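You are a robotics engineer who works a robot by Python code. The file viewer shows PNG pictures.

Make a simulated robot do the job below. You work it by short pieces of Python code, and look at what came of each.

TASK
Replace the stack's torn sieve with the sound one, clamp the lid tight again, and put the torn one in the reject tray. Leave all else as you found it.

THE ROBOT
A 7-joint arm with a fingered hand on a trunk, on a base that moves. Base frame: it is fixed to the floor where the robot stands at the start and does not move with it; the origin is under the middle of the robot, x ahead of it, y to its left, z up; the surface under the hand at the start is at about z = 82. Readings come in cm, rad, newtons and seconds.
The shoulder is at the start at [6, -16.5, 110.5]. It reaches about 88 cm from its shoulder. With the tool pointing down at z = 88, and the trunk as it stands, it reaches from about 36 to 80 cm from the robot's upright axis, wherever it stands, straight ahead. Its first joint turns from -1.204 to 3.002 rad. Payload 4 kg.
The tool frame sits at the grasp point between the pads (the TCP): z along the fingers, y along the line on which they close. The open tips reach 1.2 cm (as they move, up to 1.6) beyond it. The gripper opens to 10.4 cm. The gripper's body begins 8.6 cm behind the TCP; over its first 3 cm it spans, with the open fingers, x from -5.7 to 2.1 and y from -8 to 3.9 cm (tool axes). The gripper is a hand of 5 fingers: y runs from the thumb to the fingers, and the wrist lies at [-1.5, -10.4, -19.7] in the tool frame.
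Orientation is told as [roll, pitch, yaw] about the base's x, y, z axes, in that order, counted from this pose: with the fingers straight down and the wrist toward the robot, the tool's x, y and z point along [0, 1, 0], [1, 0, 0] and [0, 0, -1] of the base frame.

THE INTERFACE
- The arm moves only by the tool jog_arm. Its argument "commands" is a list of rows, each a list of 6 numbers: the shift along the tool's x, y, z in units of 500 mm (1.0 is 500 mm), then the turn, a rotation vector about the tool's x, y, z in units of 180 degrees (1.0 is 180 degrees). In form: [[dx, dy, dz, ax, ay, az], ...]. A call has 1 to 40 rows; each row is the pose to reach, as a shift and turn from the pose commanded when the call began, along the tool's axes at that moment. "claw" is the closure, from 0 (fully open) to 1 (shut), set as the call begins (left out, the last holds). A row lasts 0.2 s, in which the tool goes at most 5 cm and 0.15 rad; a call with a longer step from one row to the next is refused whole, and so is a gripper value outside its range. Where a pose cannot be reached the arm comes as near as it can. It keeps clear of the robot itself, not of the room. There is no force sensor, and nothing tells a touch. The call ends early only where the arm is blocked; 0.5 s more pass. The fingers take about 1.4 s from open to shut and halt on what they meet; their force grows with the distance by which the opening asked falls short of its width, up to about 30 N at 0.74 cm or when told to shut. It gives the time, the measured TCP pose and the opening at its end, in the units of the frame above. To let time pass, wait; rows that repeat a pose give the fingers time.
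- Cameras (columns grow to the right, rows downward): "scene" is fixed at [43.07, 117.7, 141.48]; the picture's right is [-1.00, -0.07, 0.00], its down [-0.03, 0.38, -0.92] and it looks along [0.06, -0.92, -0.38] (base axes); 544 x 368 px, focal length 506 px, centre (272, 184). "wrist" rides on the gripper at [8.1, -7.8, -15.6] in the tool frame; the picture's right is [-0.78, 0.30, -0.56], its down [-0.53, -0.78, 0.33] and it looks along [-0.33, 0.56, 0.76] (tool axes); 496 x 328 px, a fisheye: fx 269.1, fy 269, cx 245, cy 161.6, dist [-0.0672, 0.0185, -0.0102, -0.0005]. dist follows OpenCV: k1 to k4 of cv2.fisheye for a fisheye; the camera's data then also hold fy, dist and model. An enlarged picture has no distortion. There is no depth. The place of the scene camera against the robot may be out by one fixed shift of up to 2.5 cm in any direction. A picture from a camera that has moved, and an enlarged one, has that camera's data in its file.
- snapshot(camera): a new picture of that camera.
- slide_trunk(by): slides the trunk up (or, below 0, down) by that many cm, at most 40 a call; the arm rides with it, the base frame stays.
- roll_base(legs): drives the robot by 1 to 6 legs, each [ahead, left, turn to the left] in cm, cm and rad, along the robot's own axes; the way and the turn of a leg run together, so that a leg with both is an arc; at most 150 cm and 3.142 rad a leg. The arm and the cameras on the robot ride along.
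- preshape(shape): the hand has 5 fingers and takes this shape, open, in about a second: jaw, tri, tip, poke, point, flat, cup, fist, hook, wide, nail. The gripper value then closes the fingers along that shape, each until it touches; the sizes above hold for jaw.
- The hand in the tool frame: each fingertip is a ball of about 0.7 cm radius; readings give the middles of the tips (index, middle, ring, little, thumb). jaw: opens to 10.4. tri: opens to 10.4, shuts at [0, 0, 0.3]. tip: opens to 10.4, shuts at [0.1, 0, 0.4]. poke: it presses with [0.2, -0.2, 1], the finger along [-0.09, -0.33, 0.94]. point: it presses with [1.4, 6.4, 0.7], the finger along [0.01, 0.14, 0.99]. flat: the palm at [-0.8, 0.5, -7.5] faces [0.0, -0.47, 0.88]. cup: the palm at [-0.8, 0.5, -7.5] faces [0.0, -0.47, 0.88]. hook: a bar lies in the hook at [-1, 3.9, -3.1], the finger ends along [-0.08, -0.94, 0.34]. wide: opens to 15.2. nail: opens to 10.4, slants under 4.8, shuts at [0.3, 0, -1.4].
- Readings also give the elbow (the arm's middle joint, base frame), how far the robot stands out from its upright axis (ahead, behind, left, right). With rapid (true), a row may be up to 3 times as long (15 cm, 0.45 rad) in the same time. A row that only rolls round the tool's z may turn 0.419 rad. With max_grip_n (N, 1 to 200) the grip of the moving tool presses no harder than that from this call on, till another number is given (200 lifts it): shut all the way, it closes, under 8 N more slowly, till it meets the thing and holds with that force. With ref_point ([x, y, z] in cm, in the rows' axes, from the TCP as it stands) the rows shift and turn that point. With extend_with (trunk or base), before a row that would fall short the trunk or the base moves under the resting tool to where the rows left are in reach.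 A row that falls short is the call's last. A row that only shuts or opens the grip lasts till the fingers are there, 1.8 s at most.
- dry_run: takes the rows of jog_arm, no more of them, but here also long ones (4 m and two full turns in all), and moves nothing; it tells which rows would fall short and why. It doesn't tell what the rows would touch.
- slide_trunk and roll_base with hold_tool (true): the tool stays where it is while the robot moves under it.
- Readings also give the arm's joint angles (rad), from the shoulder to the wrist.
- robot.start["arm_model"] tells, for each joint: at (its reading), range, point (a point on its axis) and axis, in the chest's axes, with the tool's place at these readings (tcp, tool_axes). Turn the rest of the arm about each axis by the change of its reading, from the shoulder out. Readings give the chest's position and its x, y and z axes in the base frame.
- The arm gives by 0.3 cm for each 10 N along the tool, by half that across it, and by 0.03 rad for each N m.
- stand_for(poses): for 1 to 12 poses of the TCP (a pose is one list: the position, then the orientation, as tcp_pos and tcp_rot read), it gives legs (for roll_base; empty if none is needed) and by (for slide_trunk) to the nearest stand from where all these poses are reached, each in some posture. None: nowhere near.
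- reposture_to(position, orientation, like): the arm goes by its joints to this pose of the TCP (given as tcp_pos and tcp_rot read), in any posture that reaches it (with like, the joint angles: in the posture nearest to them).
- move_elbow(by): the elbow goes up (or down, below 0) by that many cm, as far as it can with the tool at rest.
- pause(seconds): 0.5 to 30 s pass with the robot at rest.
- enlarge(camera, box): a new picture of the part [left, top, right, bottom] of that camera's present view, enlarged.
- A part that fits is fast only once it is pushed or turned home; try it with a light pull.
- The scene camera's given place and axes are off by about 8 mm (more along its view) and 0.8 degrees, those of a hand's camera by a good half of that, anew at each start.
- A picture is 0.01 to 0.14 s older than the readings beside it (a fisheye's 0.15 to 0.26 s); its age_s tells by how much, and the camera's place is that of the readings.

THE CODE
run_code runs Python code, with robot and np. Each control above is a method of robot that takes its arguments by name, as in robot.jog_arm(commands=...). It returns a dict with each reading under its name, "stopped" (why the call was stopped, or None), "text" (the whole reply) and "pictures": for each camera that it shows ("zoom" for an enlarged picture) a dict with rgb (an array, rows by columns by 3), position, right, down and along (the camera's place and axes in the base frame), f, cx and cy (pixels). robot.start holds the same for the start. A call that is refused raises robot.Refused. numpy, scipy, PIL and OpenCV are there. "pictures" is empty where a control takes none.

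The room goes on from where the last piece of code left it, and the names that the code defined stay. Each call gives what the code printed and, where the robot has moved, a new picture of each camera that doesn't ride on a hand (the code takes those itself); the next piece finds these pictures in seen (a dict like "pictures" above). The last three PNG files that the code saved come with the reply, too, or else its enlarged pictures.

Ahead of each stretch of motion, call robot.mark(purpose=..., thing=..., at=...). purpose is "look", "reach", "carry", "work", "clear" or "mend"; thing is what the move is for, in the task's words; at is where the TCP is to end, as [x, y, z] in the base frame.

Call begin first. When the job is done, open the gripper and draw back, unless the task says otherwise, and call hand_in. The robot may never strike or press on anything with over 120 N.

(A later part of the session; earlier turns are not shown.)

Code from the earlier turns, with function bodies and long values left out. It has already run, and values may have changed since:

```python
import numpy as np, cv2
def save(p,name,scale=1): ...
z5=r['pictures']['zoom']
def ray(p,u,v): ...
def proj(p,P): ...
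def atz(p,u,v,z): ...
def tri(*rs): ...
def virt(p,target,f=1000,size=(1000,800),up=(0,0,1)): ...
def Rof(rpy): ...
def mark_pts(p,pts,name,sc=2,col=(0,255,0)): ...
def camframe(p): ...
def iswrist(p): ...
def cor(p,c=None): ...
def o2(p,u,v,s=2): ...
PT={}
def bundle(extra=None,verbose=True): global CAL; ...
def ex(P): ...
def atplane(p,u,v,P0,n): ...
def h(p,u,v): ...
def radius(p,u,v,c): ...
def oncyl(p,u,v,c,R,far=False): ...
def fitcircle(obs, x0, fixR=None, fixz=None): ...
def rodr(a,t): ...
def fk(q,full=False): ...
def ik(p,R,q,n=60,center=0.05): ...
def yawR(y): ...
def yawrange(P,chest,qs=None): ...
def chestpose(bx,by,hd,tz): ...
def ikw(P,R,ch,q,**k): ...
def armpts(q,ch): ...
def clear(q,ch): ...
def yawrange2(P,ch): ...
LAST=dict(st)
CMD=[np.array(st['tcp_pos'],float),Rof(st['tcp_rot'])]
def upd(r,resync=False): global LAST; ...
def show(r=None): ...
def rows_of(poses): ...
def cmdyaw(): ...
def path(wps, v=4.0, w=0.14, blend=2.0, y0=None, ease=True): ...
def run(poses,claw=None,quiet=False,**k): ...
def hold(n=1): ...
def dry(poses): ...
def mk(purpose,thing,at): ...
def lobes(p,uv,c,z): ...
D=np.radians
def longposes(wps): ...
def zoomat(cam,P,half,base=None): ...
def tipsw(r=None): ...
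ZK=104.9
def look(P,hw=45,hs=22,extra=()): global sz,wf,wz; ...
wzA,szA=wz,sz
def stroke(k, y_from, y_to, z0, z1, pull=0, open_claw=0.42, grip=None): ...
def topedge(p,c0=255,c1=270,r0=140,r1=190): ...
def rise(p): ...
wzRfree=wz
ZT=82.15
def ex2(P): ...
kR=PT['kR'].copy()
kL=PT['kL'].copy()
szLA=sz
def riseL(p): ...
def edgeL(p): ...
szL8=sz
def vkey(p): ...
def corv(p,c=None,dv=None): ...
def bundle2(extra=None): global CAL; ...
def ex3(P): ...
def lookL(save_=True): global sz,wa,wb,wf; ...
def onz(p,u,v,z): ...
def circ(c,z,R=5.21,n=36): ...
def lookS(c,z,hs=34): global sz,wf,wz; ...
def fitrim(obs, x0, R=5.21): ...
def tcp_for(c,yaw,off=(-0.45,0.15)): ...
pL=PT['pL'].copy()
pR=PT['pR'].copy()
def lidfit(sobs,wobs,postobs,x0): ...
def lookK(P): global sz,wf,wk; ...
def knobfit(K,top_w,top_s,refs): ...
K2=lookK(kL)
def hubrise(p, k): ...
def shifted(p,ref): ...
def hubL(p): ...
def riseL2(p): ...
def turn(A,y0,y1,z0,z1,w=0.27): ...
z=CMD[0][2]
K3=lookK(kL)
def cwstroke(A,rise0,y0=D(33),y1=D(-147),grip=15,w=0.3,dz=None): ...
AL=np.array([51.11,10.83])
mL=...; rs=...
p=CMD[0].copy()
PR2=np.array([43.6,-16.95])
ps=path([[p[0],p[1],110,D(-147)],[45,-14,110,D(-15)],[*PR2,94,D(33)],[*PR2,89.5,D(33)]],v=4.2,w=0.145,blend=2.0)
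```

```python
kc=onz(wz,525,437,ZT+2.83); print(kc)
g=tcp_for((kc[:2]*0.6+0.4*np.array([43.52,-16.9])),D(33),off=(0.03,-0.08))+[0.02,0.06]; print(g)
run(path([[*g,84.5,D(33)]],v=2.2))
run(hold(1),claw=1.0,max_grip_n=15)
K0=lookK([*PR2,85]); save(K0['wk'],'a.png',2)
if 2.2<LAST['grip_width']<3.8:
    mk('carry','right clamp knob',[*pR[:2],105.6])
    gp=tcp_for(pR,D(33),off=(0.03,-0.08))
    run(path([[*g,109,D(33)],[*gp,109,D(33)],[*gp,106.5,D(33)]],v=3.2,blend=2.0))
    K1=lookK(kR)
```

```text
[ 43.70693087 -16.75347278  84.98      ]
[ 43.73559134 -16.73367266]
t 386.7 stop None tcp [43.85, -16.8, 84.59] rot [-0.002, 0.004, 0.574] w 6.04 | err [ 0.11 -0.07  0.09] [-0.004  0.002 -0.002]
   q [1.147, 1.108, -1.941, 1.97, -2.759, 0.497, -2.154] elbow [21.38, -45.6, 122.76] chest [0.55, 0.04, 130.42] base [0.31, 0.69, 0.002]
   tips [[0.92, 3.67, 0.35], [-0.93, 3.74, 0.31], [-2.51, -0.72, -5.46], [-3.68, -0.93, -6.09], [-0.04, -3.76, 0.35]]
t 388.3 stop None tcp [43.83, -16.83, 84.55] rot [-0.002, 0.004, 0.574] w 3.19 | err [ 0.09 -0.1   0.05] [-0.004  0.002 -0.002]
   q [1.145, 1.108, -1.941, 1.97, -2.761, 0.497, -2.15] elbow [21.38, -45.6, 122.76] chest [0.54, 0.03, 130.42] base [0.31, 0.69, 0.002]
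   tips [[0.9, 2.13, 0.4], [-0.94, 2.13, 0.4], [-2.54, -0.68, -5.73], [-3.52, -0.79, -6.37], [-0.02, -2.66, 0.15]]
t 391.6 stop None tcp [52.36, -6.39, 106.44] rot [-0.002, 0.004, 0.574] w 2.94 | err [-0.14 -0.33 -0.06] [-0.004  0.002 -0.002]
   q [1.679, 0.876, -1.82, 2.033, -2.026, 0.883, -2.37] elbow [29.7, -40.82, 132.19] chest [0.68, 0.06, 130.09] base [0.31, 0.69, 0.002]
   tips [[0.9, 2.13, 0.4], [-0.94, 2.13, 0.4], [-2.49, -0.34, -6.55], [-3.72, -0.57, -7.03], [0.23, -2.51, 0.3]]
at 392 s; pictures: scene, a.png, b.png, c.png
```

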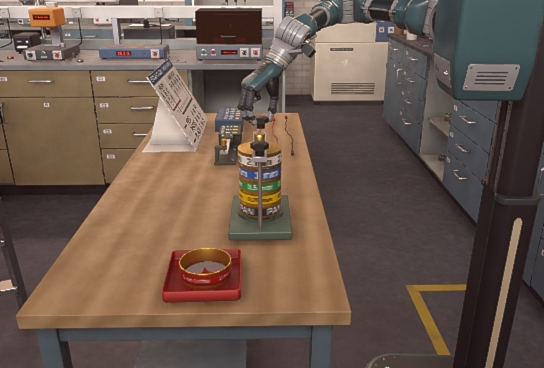

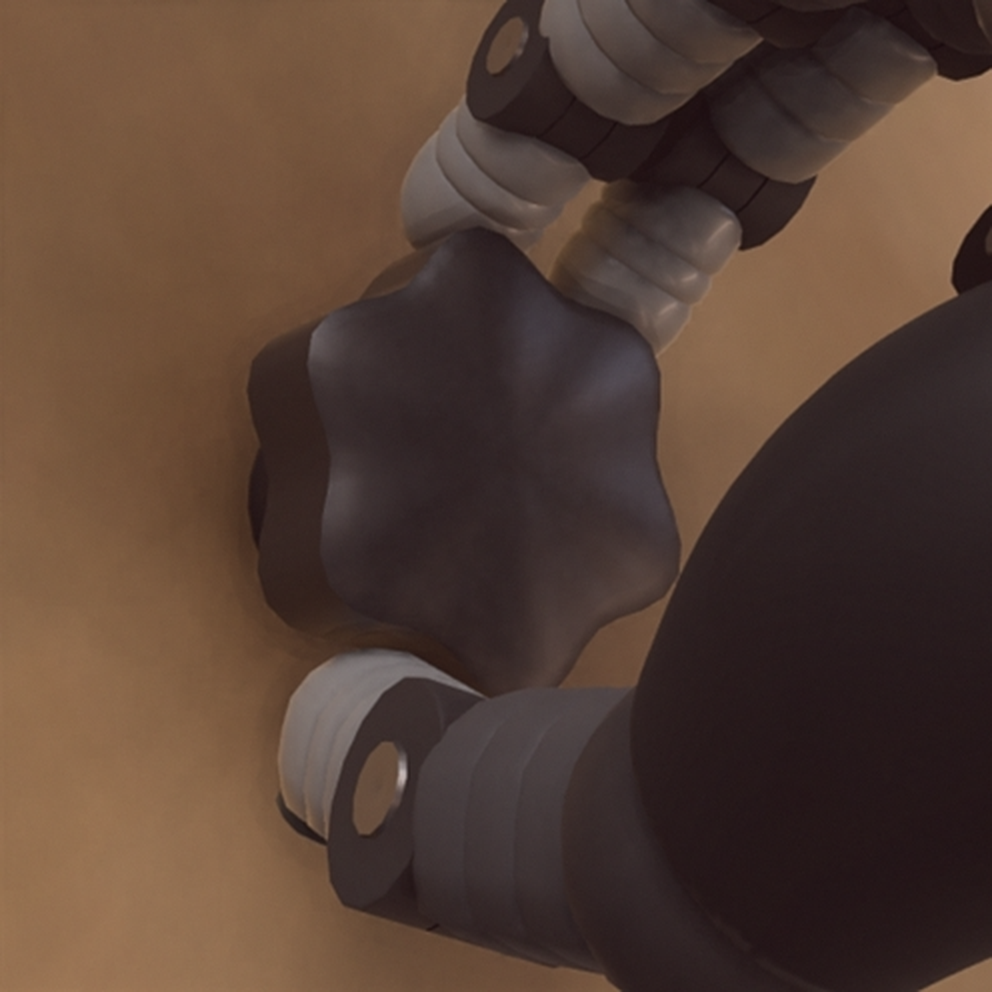

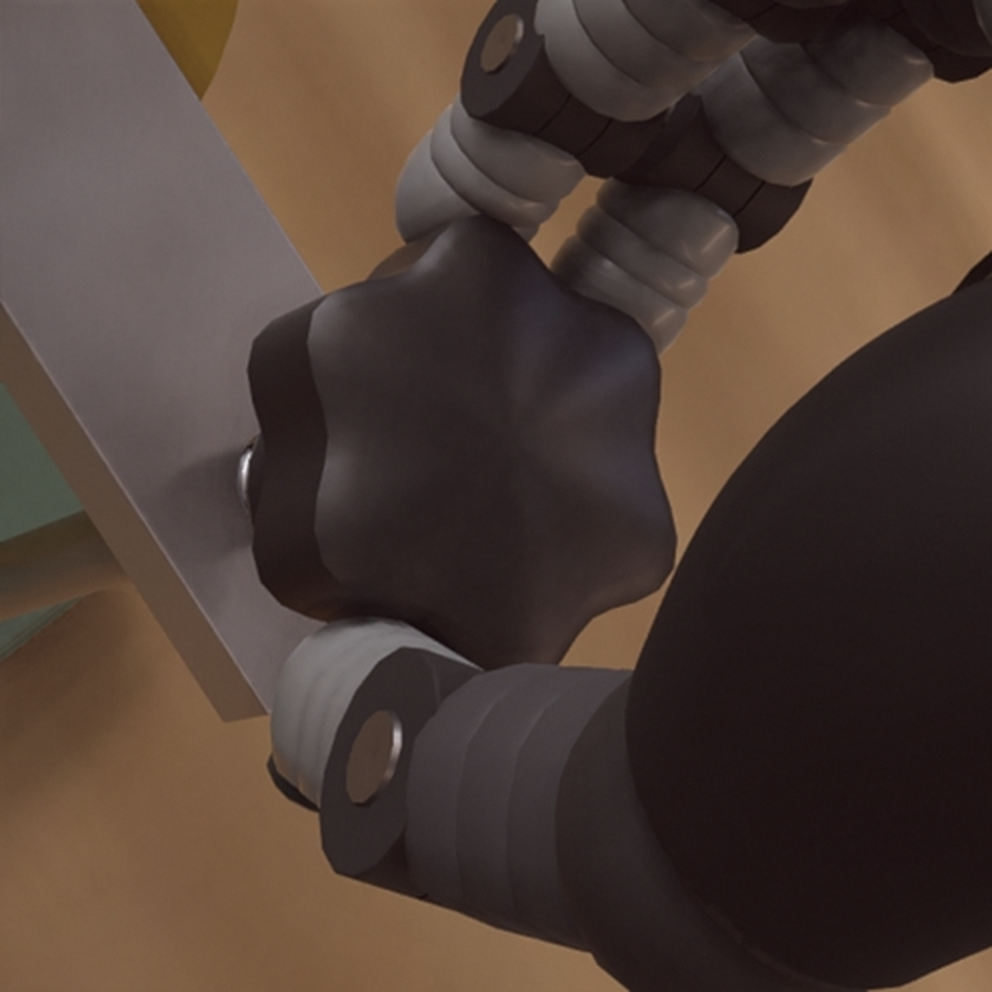

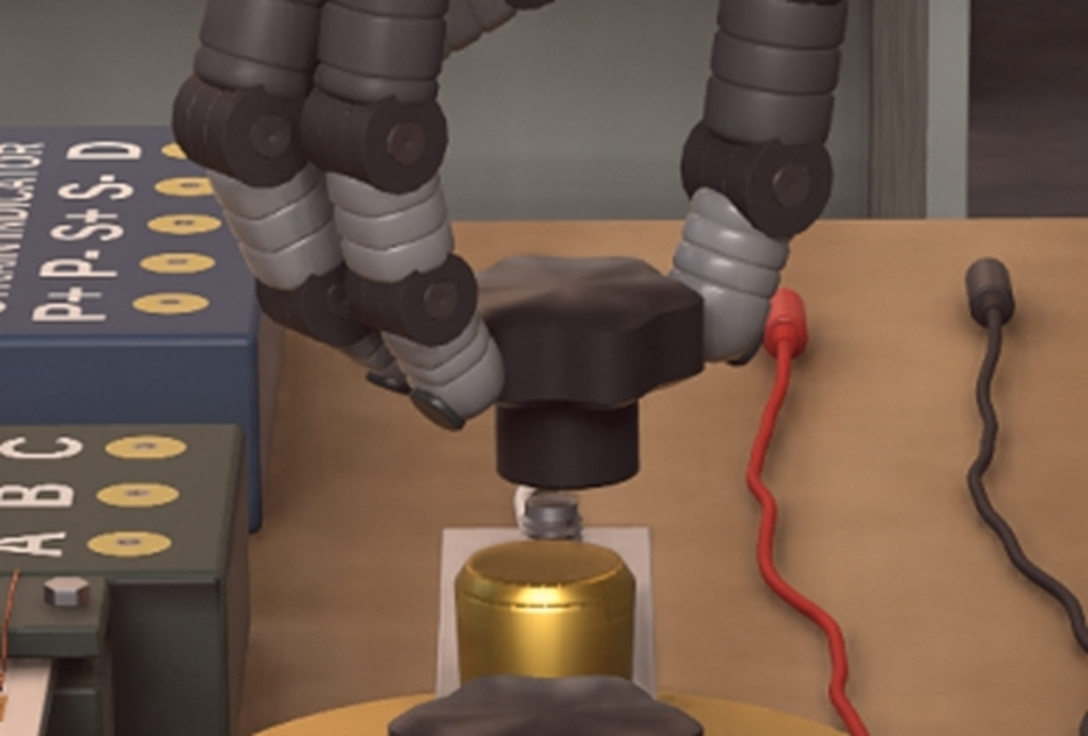

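```python
print(radius(K1['wk'],0,543,pR),radius(K1['wk'],83,510,pR),radius(K1['wk'],0,617,pR),radius(K1['wk'],130,583,pR))
P=knobfit(K1,(516,432),(567,290),[(PT['bR1']+[0.06,-0.02,-0.95],(222,722))]); print(P-pR)
print('free ref'); print(radius(wzRfree,0,605,pR),radius(wzRfree,0,690,pR))
P2=knobfit(dict(wk=wzRfree,sz=K1['sz']),(580,420),(553,327),[(PT['bR1']+[0,0,-0.95],(240,832))]); print(P2-pR)
print(radius(K1['sz'],497,450,pR),radius(K1['sz'],638,450,pR),radius(K1['sz'],522,520,pR),radius(K1['sz'],581,520,pR))
```

```text
(-0.42, 95.41) (-0.43, 97.98) (0.46, 94.74) (0.55, 98.61)
view offs [[0.06 0.01 0.  ]]
knob top [ 52.22  -6.31 106.84] [0.07, 0.07]
[-0.19726693 -0.23435883  3.28031039]
free ref
(-0.39, 96.73) (0.39, 96.19)
view offs [[-0.19 -0.04  0.  ]]
knob top [ 52.41  -5.95 106.36] [0.07, 0.07]
[-0.01308409  0.12283978  2.80026503]
(-0.81, 104.38) (1.33, 104.37) (-0.44, 103.27) (0.46, 103.27)
at 392 s; pictures: none, as the robot has not moved
```

```python
p=CMD[0].copy()
run([(p+[0.2,0.18,-dz],CMD[1].copy()) for dz in (0.12,0.28)])
K2=lookK(kR)
```

```text
t 392.6 stop None tcp [52.59, -5.92, 106.16] rot [-0.002, 0.004, 0.574] w 2.94 | err [-0.11 -0.04 -0.06] [-0.004  0.002 -0.002]
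   q [1.688, 0.86, -1.841, 2.023, -2.033, 0.869, -2.356] elbow [30.07, -40.51, 132.57] chest [0.7, 0.08, 130.1] base [0.31, 0.69, 0.002]
   tips [[0.9, 2.13, 0.4], [-0.94, 2.13, 0.4], [-2.49, -0.34, -6.55], [-3.72, -0.57, -7.03], [0.1, -2.58, 0.36]]
at 393 s; pictures: scene, b.png, c.png
```

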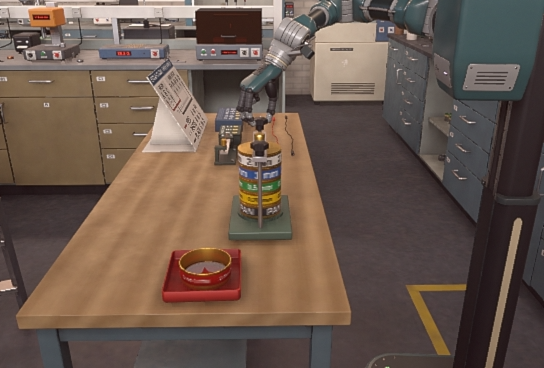

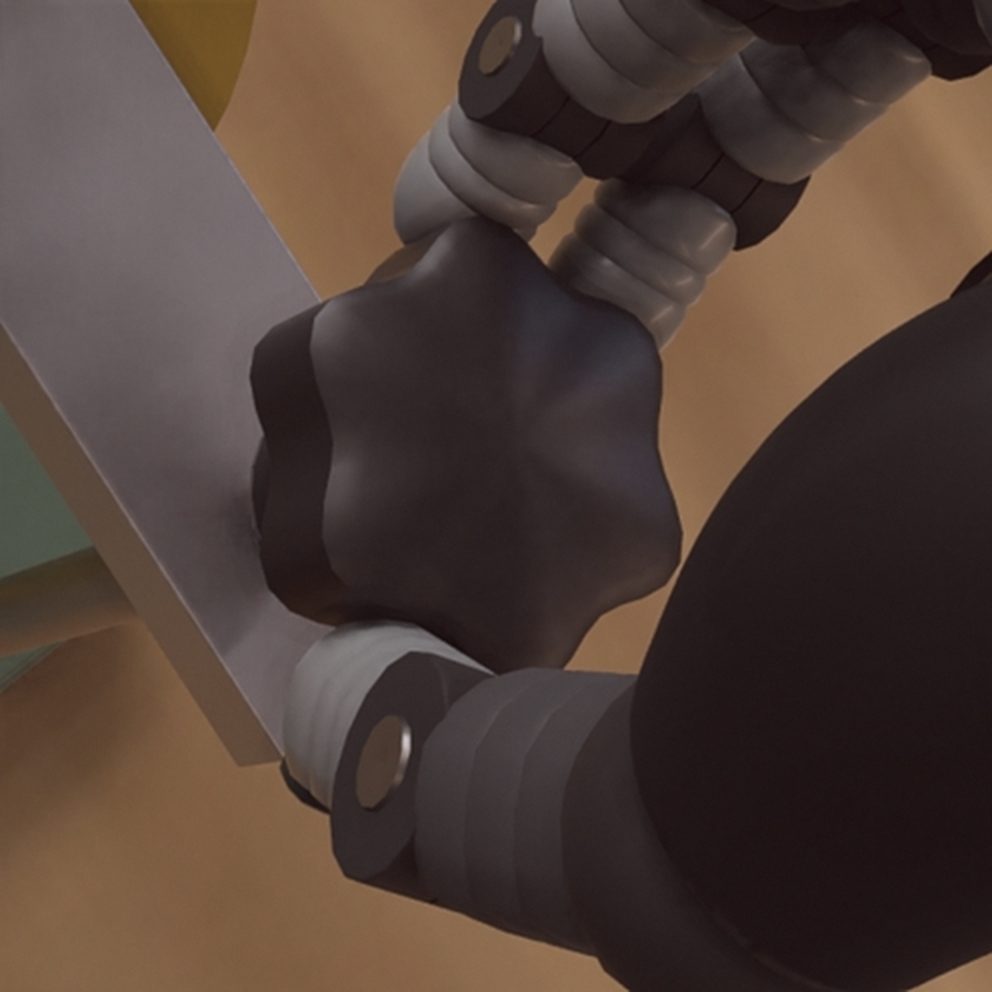

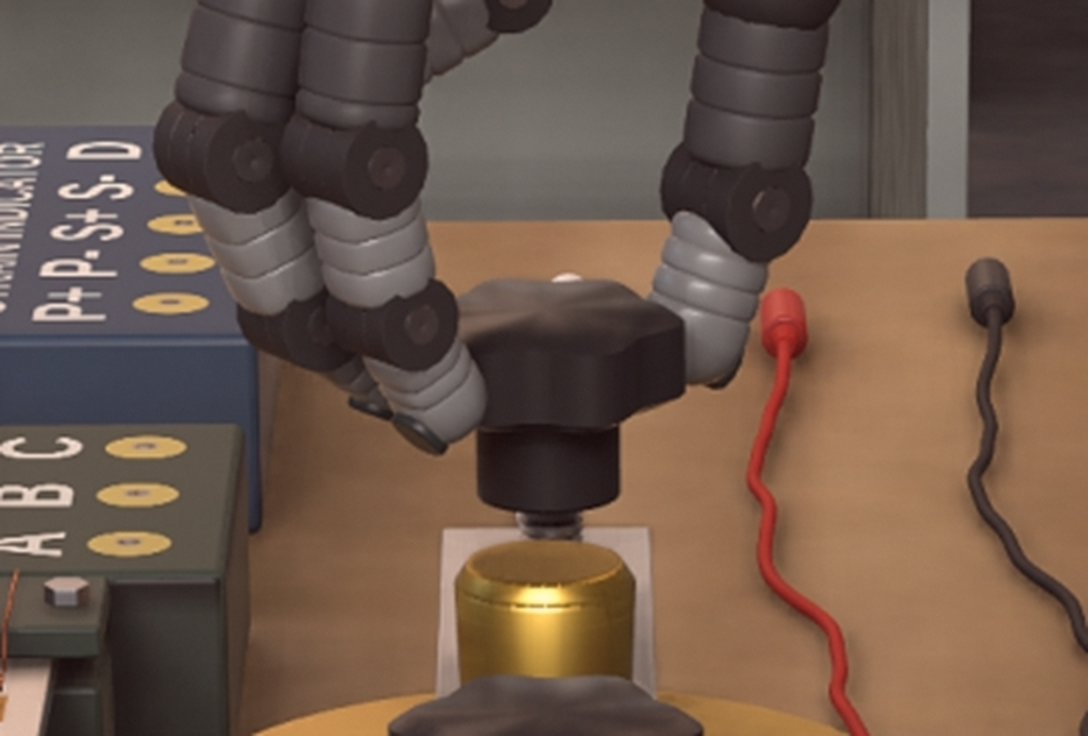

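```python
print(radius(K2['wk'],0,579,pR),radius(K2['wk'],92,547,pR),radius(K2['wk'],0,655,pR),radius(K2['wk'],137,620,pR))
P=knobfit(K2,(519,434),(549,313),[(PT['bR1']+[0.06,-0.02,-0.95],(239,767))]); o_=P-pR; print(o_)
if np.linalg.norm(o_[:2])<0.2:
    p=CMD[0].copy(); H=(P[2]-105.47)-0.6+0.15; print(H)
    run([(p+[-0.03,-0.5*o_[1],-dz*H],CMD[1].copy()) for dz in (0.35,0.65,0.85,1.0)])
    K3=lookK(kR); print(rise(shifted(K3['sz'],szA)))
```

```text
(-0.45, 94.97) (-0.44, 97.78) (0.46, 94.36) (0.51, 98.42)
view offs [[ 0.08 -0.01  0.  ]]
knob top [ 52.44  -5.95 106.56] [0.04, 0.04]
[0.02537487 0.12051897 2.99826585]
0.6394219463712887
t 393.6 stop None tcp [52.67, -6.1, 105.67] rot [-0.003, 0.003, 0.575] w 2.92 | err [-0.   -0.16  0.09] [-0.004  0.001 -0.001]
   q [1.677, 0.859, -1.845, 2.023, -2.049, 0.864, -2.347] elbow [29.98, -40.45, 132.29] chest [0.6, 0.03, 130.04] base [0.31, 0.68, 0.002]
   tips [[0.9, 2.13, 0.4], [-0.94, 2.13, 0.4], [-2.49, -0.34, -6.55], [-3.72, -0.57, -7.03], [0.1, -2.58, 0.36]]
0.601
at 394 s; pictures: scene, b.png, c.png
```

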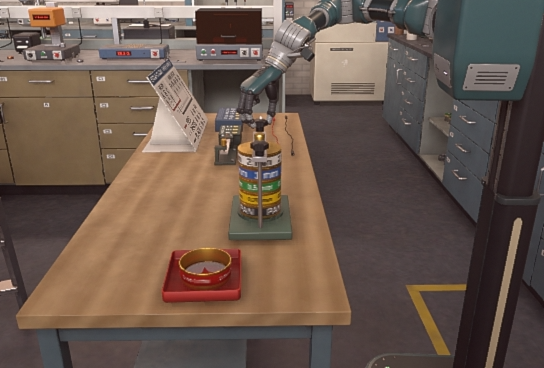

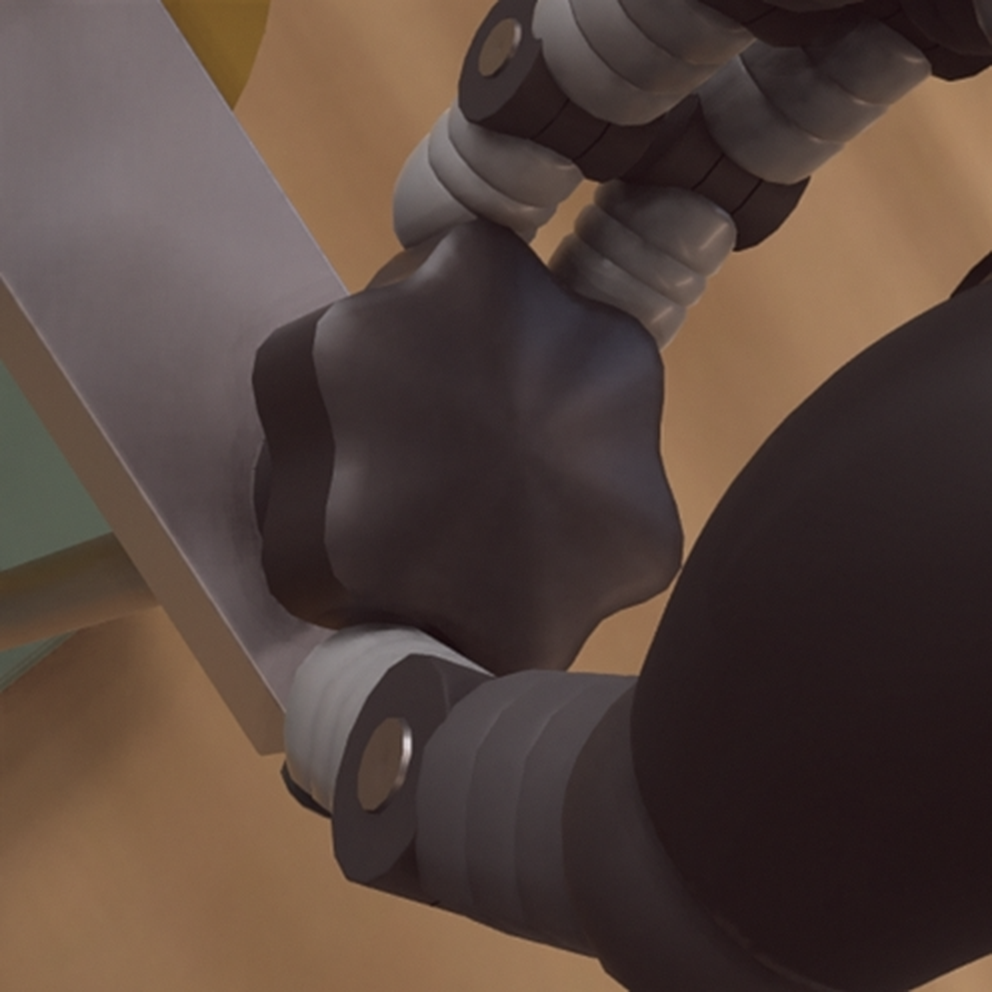

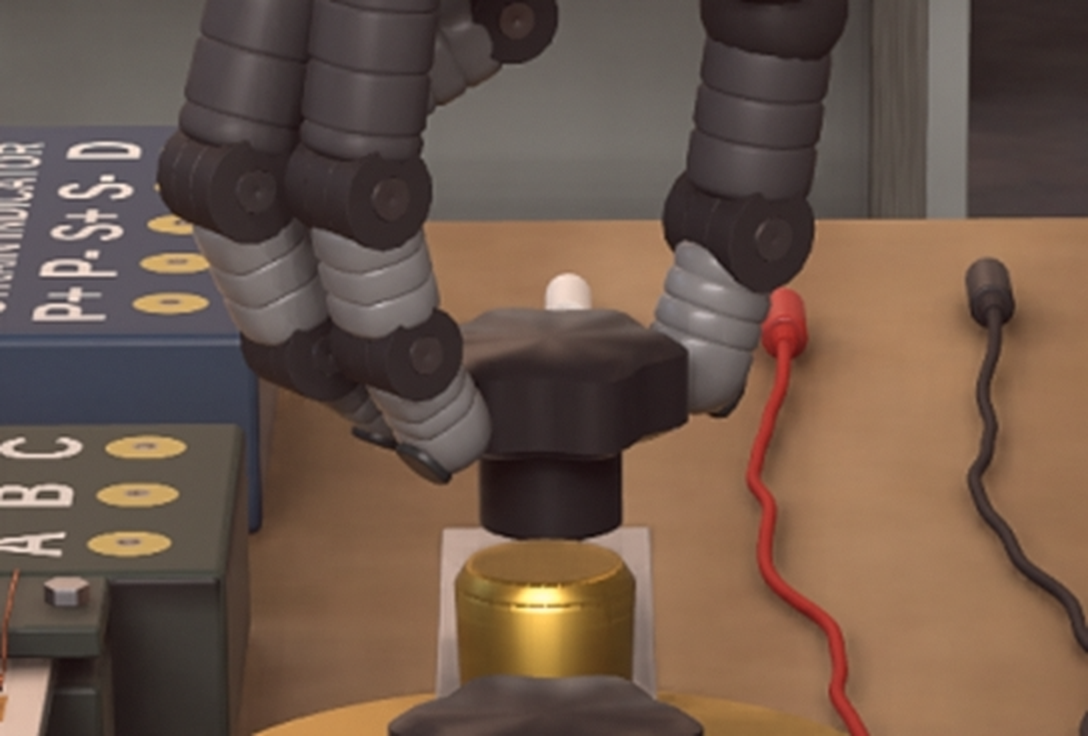

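```python
mk('work','right clamp knob',[*pR[:2],105])
AR=np.array([52.48,-5.99]); z=CMD[0][2]
run(turn(AR+[0.04,0.03],D(33),D(-147),z,z-0.07,w=0.22)); mR=1
K4=lookK(kR); r2=rise(shifted(K4['sz'],szA)); print(mR,r2); rs=0.525
if abs(r2-rs)<0.04:
  for i in range(6):
    cwstroke(AR,rs); mR+=1
    K4=lookK(kR); r2=rise(shifted(K4['sz'],szA)); rs=0.6-0.075*mR; print(mR,r2,rs)
    if abs(r2-rs)>0.045 or LAST['stopped']: break
```

```text
t 397.1 stop None tcp [52.44, -5.93, 105.69] rot [0.004, -0.005, -2.563] w 3.0 | err [0.   0.05 0.18] [-0.006  0.002  0.003]
   q [1.574, 0.271, -1.737, 1.211, -1.276, 2.025, 0.398] elbow [39.6, -23.07, 130.23] chest [0.79, 0.21, 130.39] base [0.31, 0.69, 0.002]
   tips [[1.0, 2.06, 0.34], [-0.94, 2.13, 0.4], [-2.49, -0.34, -6.55], [-3.72, -0.57, -7.03], [0.19, -2.48, 0.26]]
1 0.512
t 406.7 stop None tcp [52.38, -6.14, 105.31] rot [0.005, -0.01, -2.571] w 3.08 | err [-0.02 -0.13 -0.07] [-0.01   0.006 -0.005]
   q [1.724, 0.227, -2.009, 1.215, -1.07, 1.874, 0.342] elbow [39.66, -21.85, 134.67] chest [0.86, 0.17, 130.33] base [0.31, 0.68, 0.002]
   tips [[1.05, 2.09, 0.4], [-0.86, 2.13, 0.37], [-2.5, -0.44, -6.56], [-3.65, -0.46, -7.14], [0.09, -2.66, 0.34]]
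2 0.436 0.44999999999999996
t 415.3 stop None tcp [52.38, -6.09, 105.34] rot [0.005, -0.004, -2.567] w 3.16 | err [-0.02 -0.08  0.03] [-0.006  0.001 -0.001]
   q [1.709, 0.23, -1.993, 1.213, -1.091, 1.874, 0.344] elbow [39.76, -21.62, 134.68] chest [0.78, 0.19, 130.67] base [0.32, 0.68, 0.002]
   tips [[0.91, 2.25, 0.49], [-0.9, 2.23, 0.45], [-2.59, -0.43, -6.46], [-3.73, -0.58, -7.0], [0.12, -2.53, 0.31]]
3 0.355 0.375
t 424.1 stop None tcp [52.42, -6.2, 105.27] rot [0.008, -0.005, -2.571] w 3.14 | err [ 0.02 -0.19  0.04] [-0.009 -0.    -0.005]
   q [1.742, 0.223, -2.039, 1.222, -1.051, 1.852, 0.337] elbow [39.6, -21.73, 135.15] chest [0.89, 0.16, 130.3] base [0.31, 0.68, 0.002]
   tips [[0.92, 2.08, 0.35], [-0.87, 2.07, 0.41], [-2.48, -0.6, -6.51], [-3.68, -0.45, -7.01], [0.06, -2.6, 0.28]]
4 0.283 0.3
t 432.6 stop None tcp [52.42, -6.23, 105.18] rot [0.007, -0.005, -2.569] w 3.07 | err [ 0.02 -0.22  0.03] [-0.009  0.    -0.003]
   q [1.702, 0.234, -1.977, 1.216, -1.101, 1.885, 0.351] elbow [39.72, -22.19, 133.99] chest [0.8, 0.19, 130.46] base [0.31, 0.68, 0.002]
   tips [[0.85, 2.14, 0.42], [-0.82, 2.23, 0.35], [-2.48, -0.44, -6.64], [-3.7, -0.47, -7.06], [0.08, -2.59, 0.27]]
5 0.209 0.22499999999999998
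t 441.7 stop None tcp [52.36, -6.15, 104.96] rot [0.003, 0.002, -2.569] w 3.11 | err [-0.04 -0.14 -0.12] [-0.001 -0.003 -0.003]
   q [1.742, 0.222, -2.049, 1.223, -1.047, 1.838, 0.328] elbow [39.5, -21.62, 135.13] chest [0.66, 0.27, 130.46] base [0.31, 0.69, 0.002]
   tips [[0.88, 2.1, 0.43], [-0.87, 2.13, 0.39], [-2.51, -0.41, -6.6], [-3.71, -0.54, -7.15], [0.23, -2.58, 0.29]]
6 0.126 0.15000000000000002
t 450.8 stop None tcp [52.27, -6.13, 105.0] rot [0.002, -0.005, -2.571] w 3.0 | err [-0.13 -0.12 -0.01] [-0.004  0.003 -0.005]
   q [1.709, 0.236, -1.991, 1.218, -1.087, 1.873, 0.347] elbow [39.74, -22.05, 134.61] chest [0.84, 0.23, 130.34] base [0.31, 0.69, 0.002]
   tips [[1.0, 2.16, 0.45], [-0.79, 2.13, 0.46], [-2.57, -0.38, -6.55], [-3.73, -0.5, -7.14], [-0.01, -2.63, 0.3]]
7 0.053 0.07499999999999996
at 451 s; pictures: scene, b.png, c.png
```

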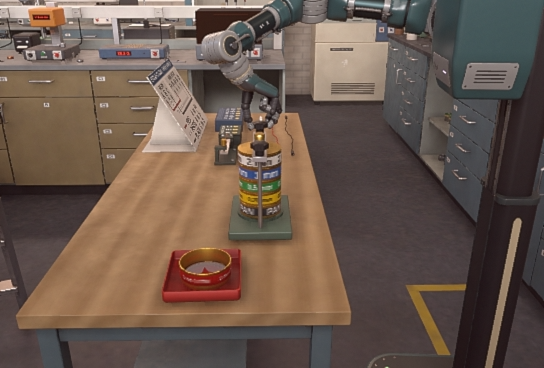

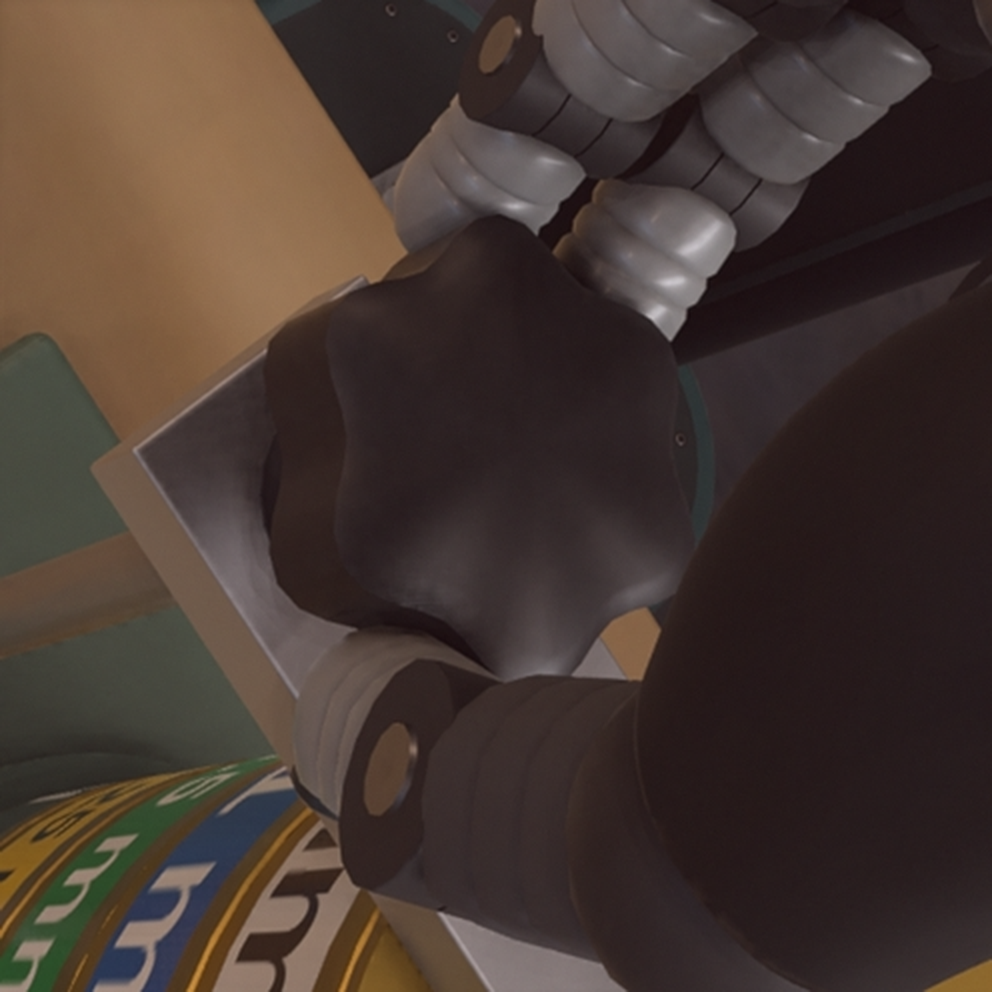

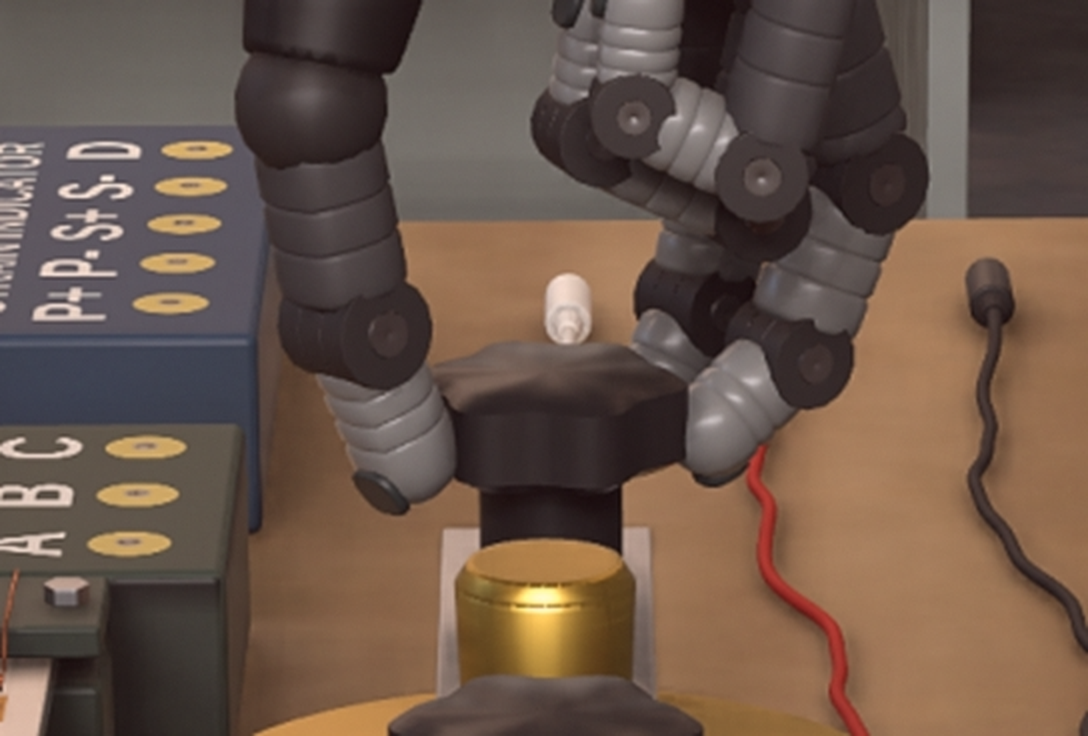

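```python
KR7=K4
cwstroke(AR,0.06,y1=D(-132),grip=200,w=0.24)
K5=lookK(kR); print(rise(shifted(K5['sz'],szA)))
def basepic():
    return robot.enlarge(camera='scene',box=[222,160,300,245])['pictures']['zoom']
def basediff():
    b=basepic(); g1=cv2.cvtColor(b['rgb'][290:360,110:430].astype(np.uint8),cv2.COLOR_RGB2GRAY).astype(np.float32); g0=cv2.cvtColor(z5['rgb'][290:360,110:430].astype(np.uint8),cv2.COLOR_RGB2GRAY).astype(np.float32)
    return b,np.round(cv2.phaseCorrelate(g0,g1)[0],2)
b,s_=basediff(); print('carrier shift px',s_); save(b,'a.png',2)
```

```text
t 460.1 stop None tcp [52.41, -6.09, 104.9] rot [0.003, -0.005, -2.305] w 2.51 | err [ 0.01 -0.06 -0.02] [-0.006  0.001 -0.001]
   q [1.723, 0.222, -1.998, 1.29, -1.208, 1.883, 0.162] elbow [39.75, -21.6, 134.72] chest [0.93, 0.23, 130.43] base [0.31, 0.68, 0.002]
   tips [[1.08, 1.97, 0.4], [-0.83, 2.13, 0.42], [-2.46, -0.29, -6.57], [-3.76, -0.49, -6.99], [0.04, -2.55, 0.31]]
0.039
carrier shift px [0.07 0.05]
at 460 s; pictures: scene, b.png, c.png, a.png
```

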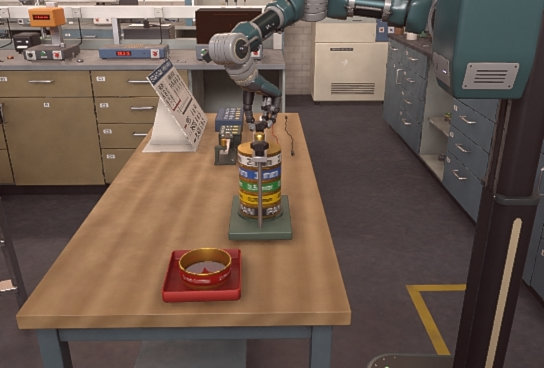

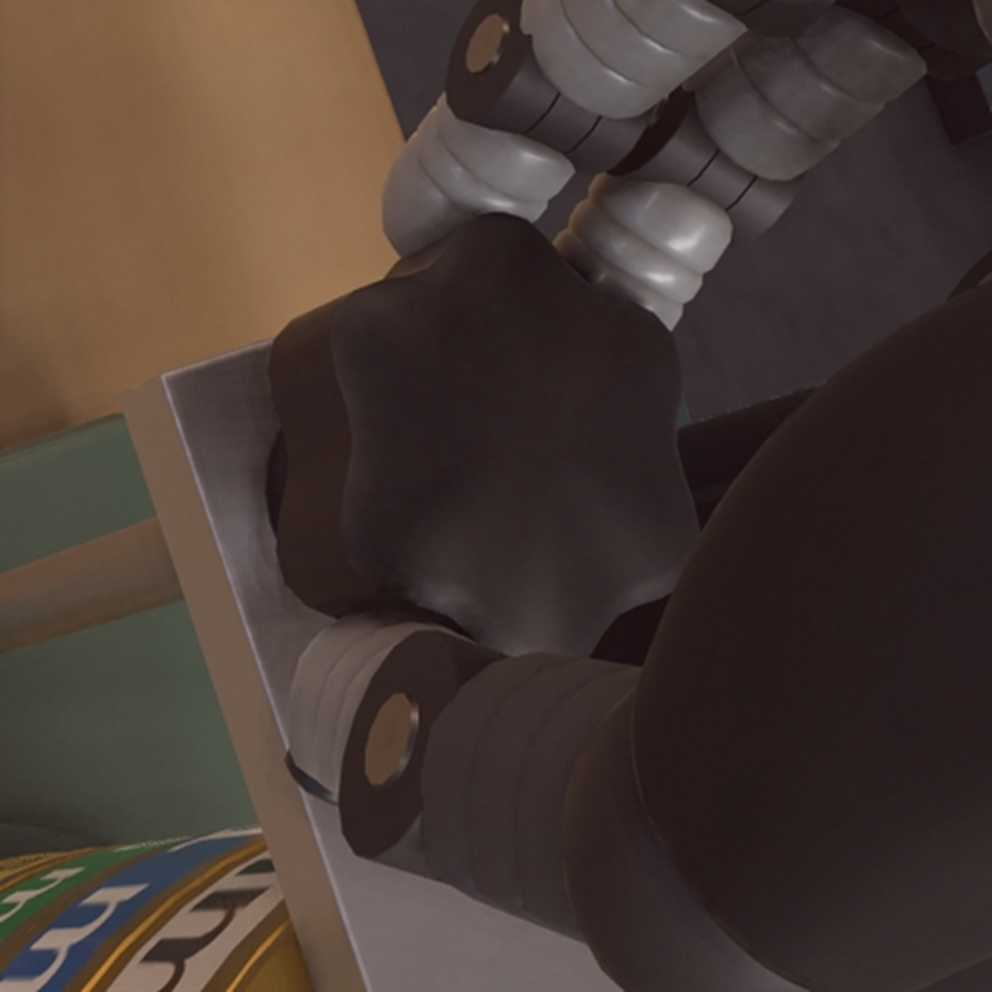

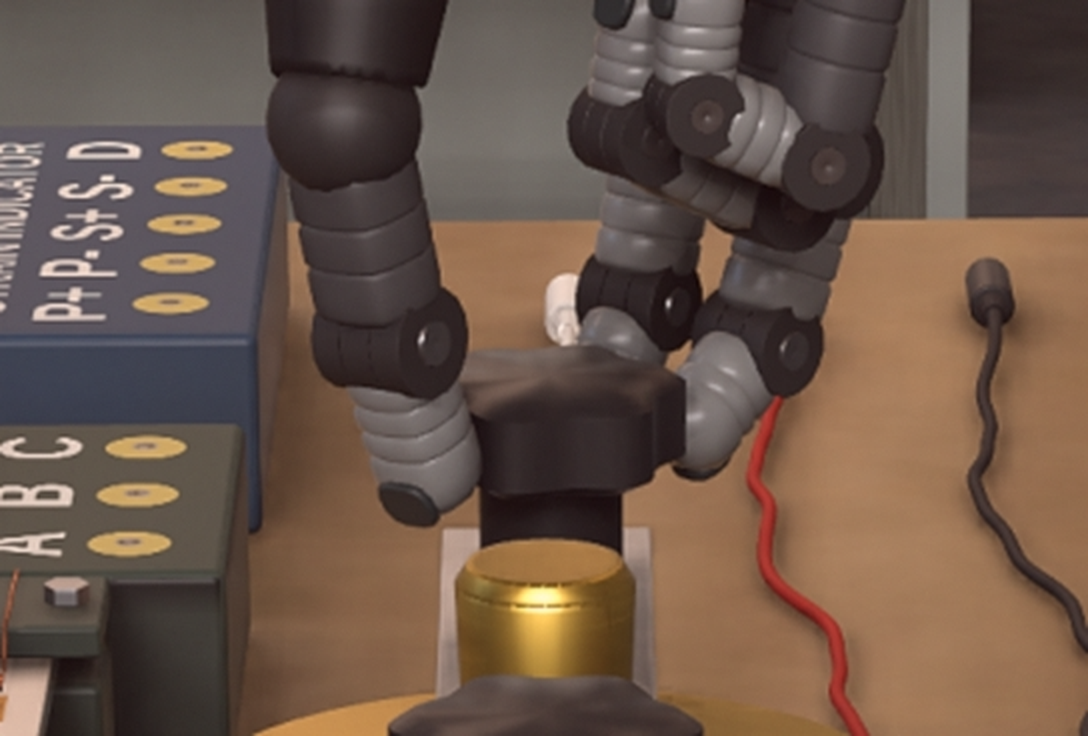

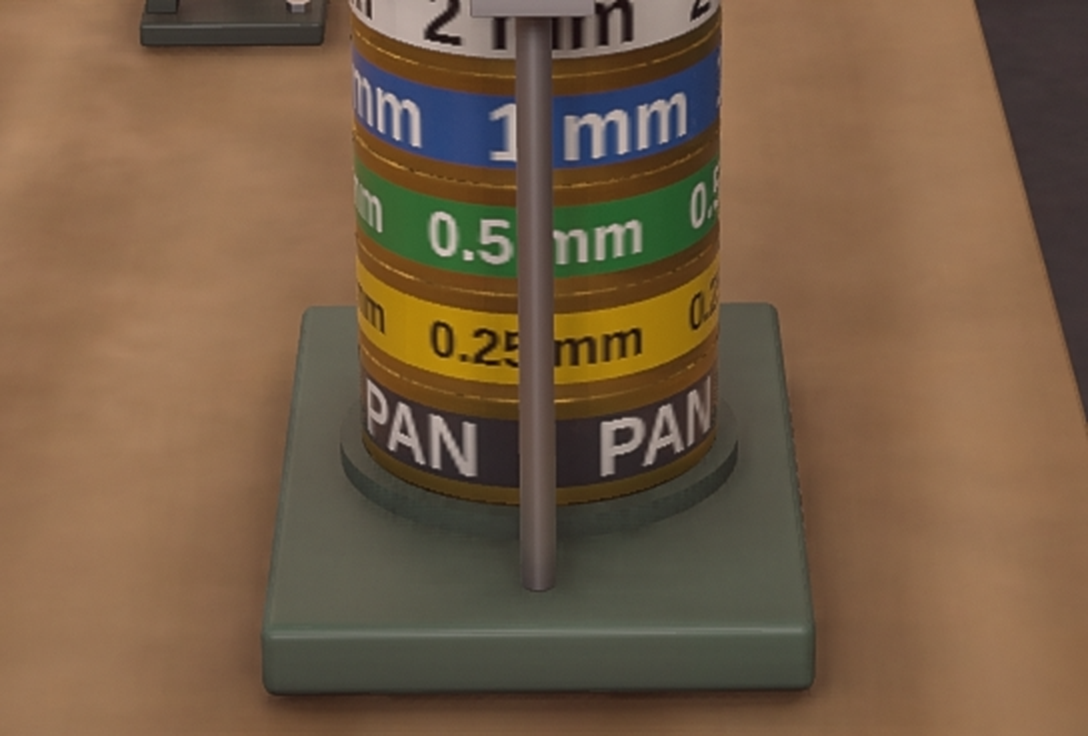

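```python
z=CMD[0][2]
ps=turn(AR,D(-132),D(-172),z,z-0.02,w=0.12); r=dry(ps)
if 'every row is in reach' in r['text']:
    run(ps); K6=lookK(kR); b,s_=basediff(); print('carrier shift px',s_)
    save(robot.enlarge(camera='scene',box=[222,118,298,170])['pictures']['zoom'],'a.png',2)
```

```text
every row is in reach
fingertips at the last pose, as now bent (base frame): [[50.5, -7.3, 104.4], [50.1, -5.5, 104.4], [52.3, -3.4, 111.4], [52.3, -2.2, 111.8], [54.8, -5.7, 104.5]]
t 462.0 stop None tcp [52.35, -6.16, 104.91] rot [0.005, -0.006, -3.007] w 2.51 | err [-0.05 -0.19  0.01] [-0.006  0.005 -0.005]
   q [1.696, 0.278, -2.005, 1.143, -0.897, 1.789, 0.649] elbow [39.52, -23.36, 134.05] chest [0.75, 0.12, 130.46] base [0.31, 0.69, 0.002]
   tips [[1.08, 1.97, 0.4], [-0.83, 2.13, 0.42], [-2.46, -0.29, -6.57], [-3.76, -0.49, -6.99], [0.04, -2.55, 0.31]]
carrier shift px [-0.01  0.02]
at 462 s; pictures: scene, b.png, c.png, a.png
```

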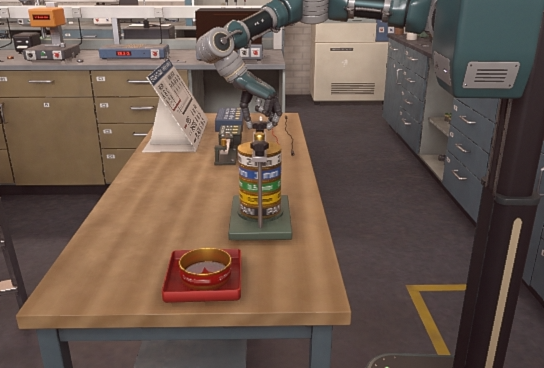

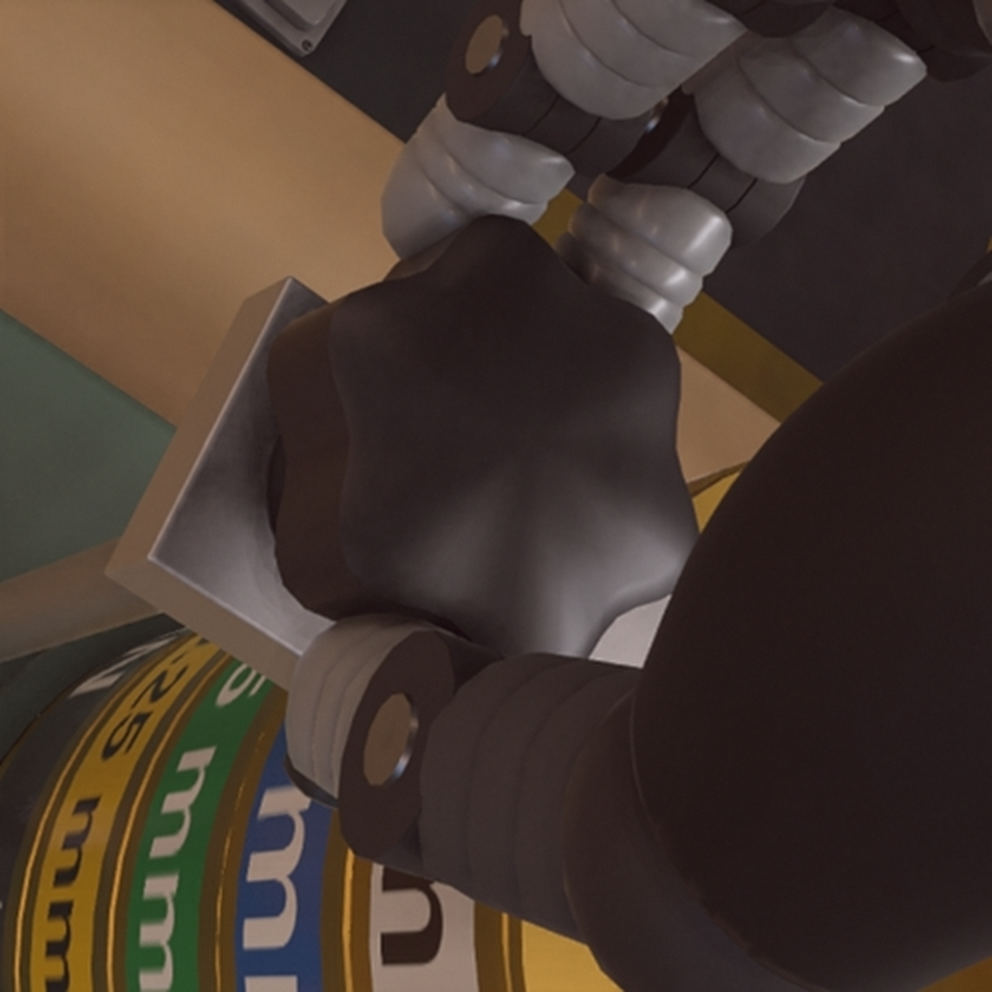

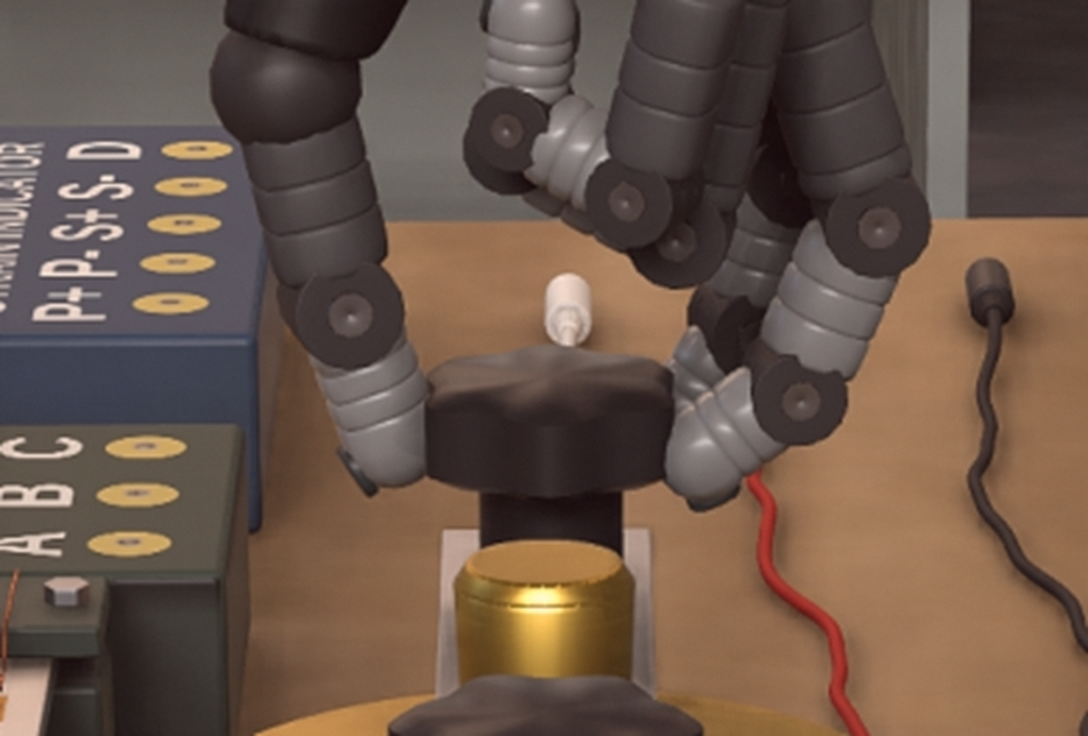

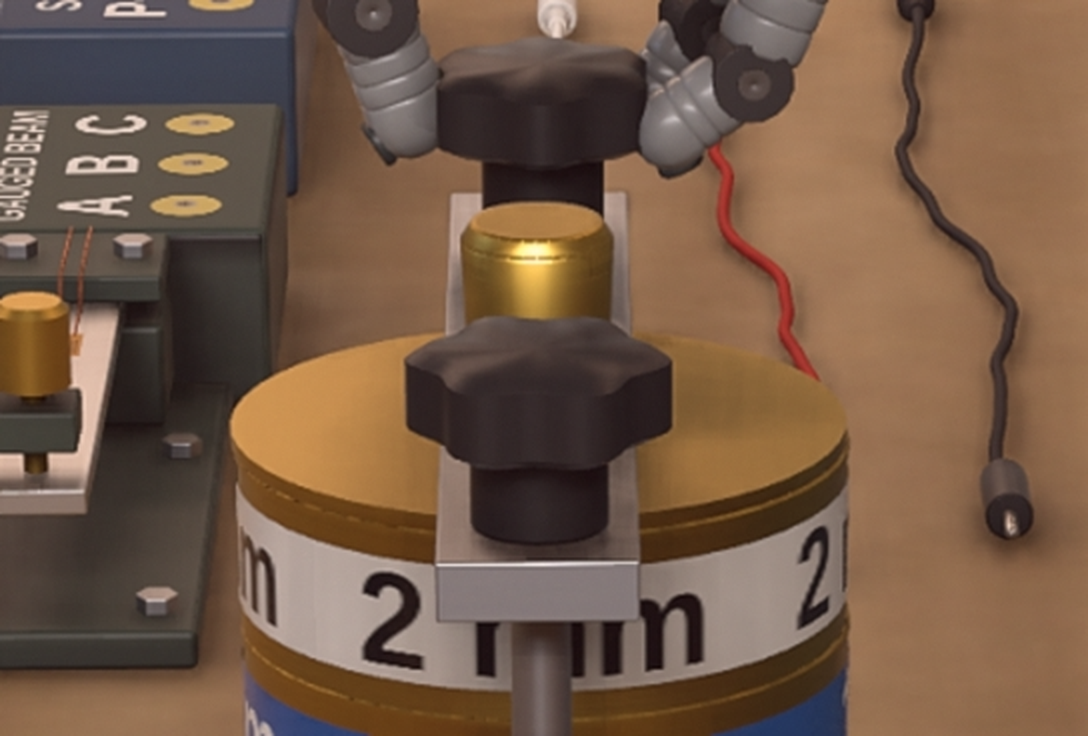

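```python
p=CMD[0].copy()
mk('clear','right clamp knob',[p[0],p[1],108.5])
run(hold(1),claw=0.42,quiet=True)
gl=tcp_for(AL,D(33),off=(0.03,-0.08))
mk('reach','left clamp knob',[*gl,ZK+0.1])
ps=path([[p[0],p[1],108.5,D(-160)],[*gl,108.5,D(22)],[*gl,ZK+0.1,D(33)]],v=3.5,w=0.145,blend=1.0); print(len(ps))
for q in ps[:4]+ps[-5:]: print(q[0].round(2))
```

```text
27
[ 52.4   -5.97 106.11]
[ 52.39  -5.91 108.33]
[ 52.34  -5.22 108.5 ]
[ 52.29  -4.48 108.5 ]
[ 51.28   9.64 108.5 ]
[ 51.23  10.38 108.5 ]
[ 51.19  10.85 107.56]
[ 51.19  10.85 105.77]
[ 51.19  10.85 105.  ]
at 464 s; pictures: scene
```

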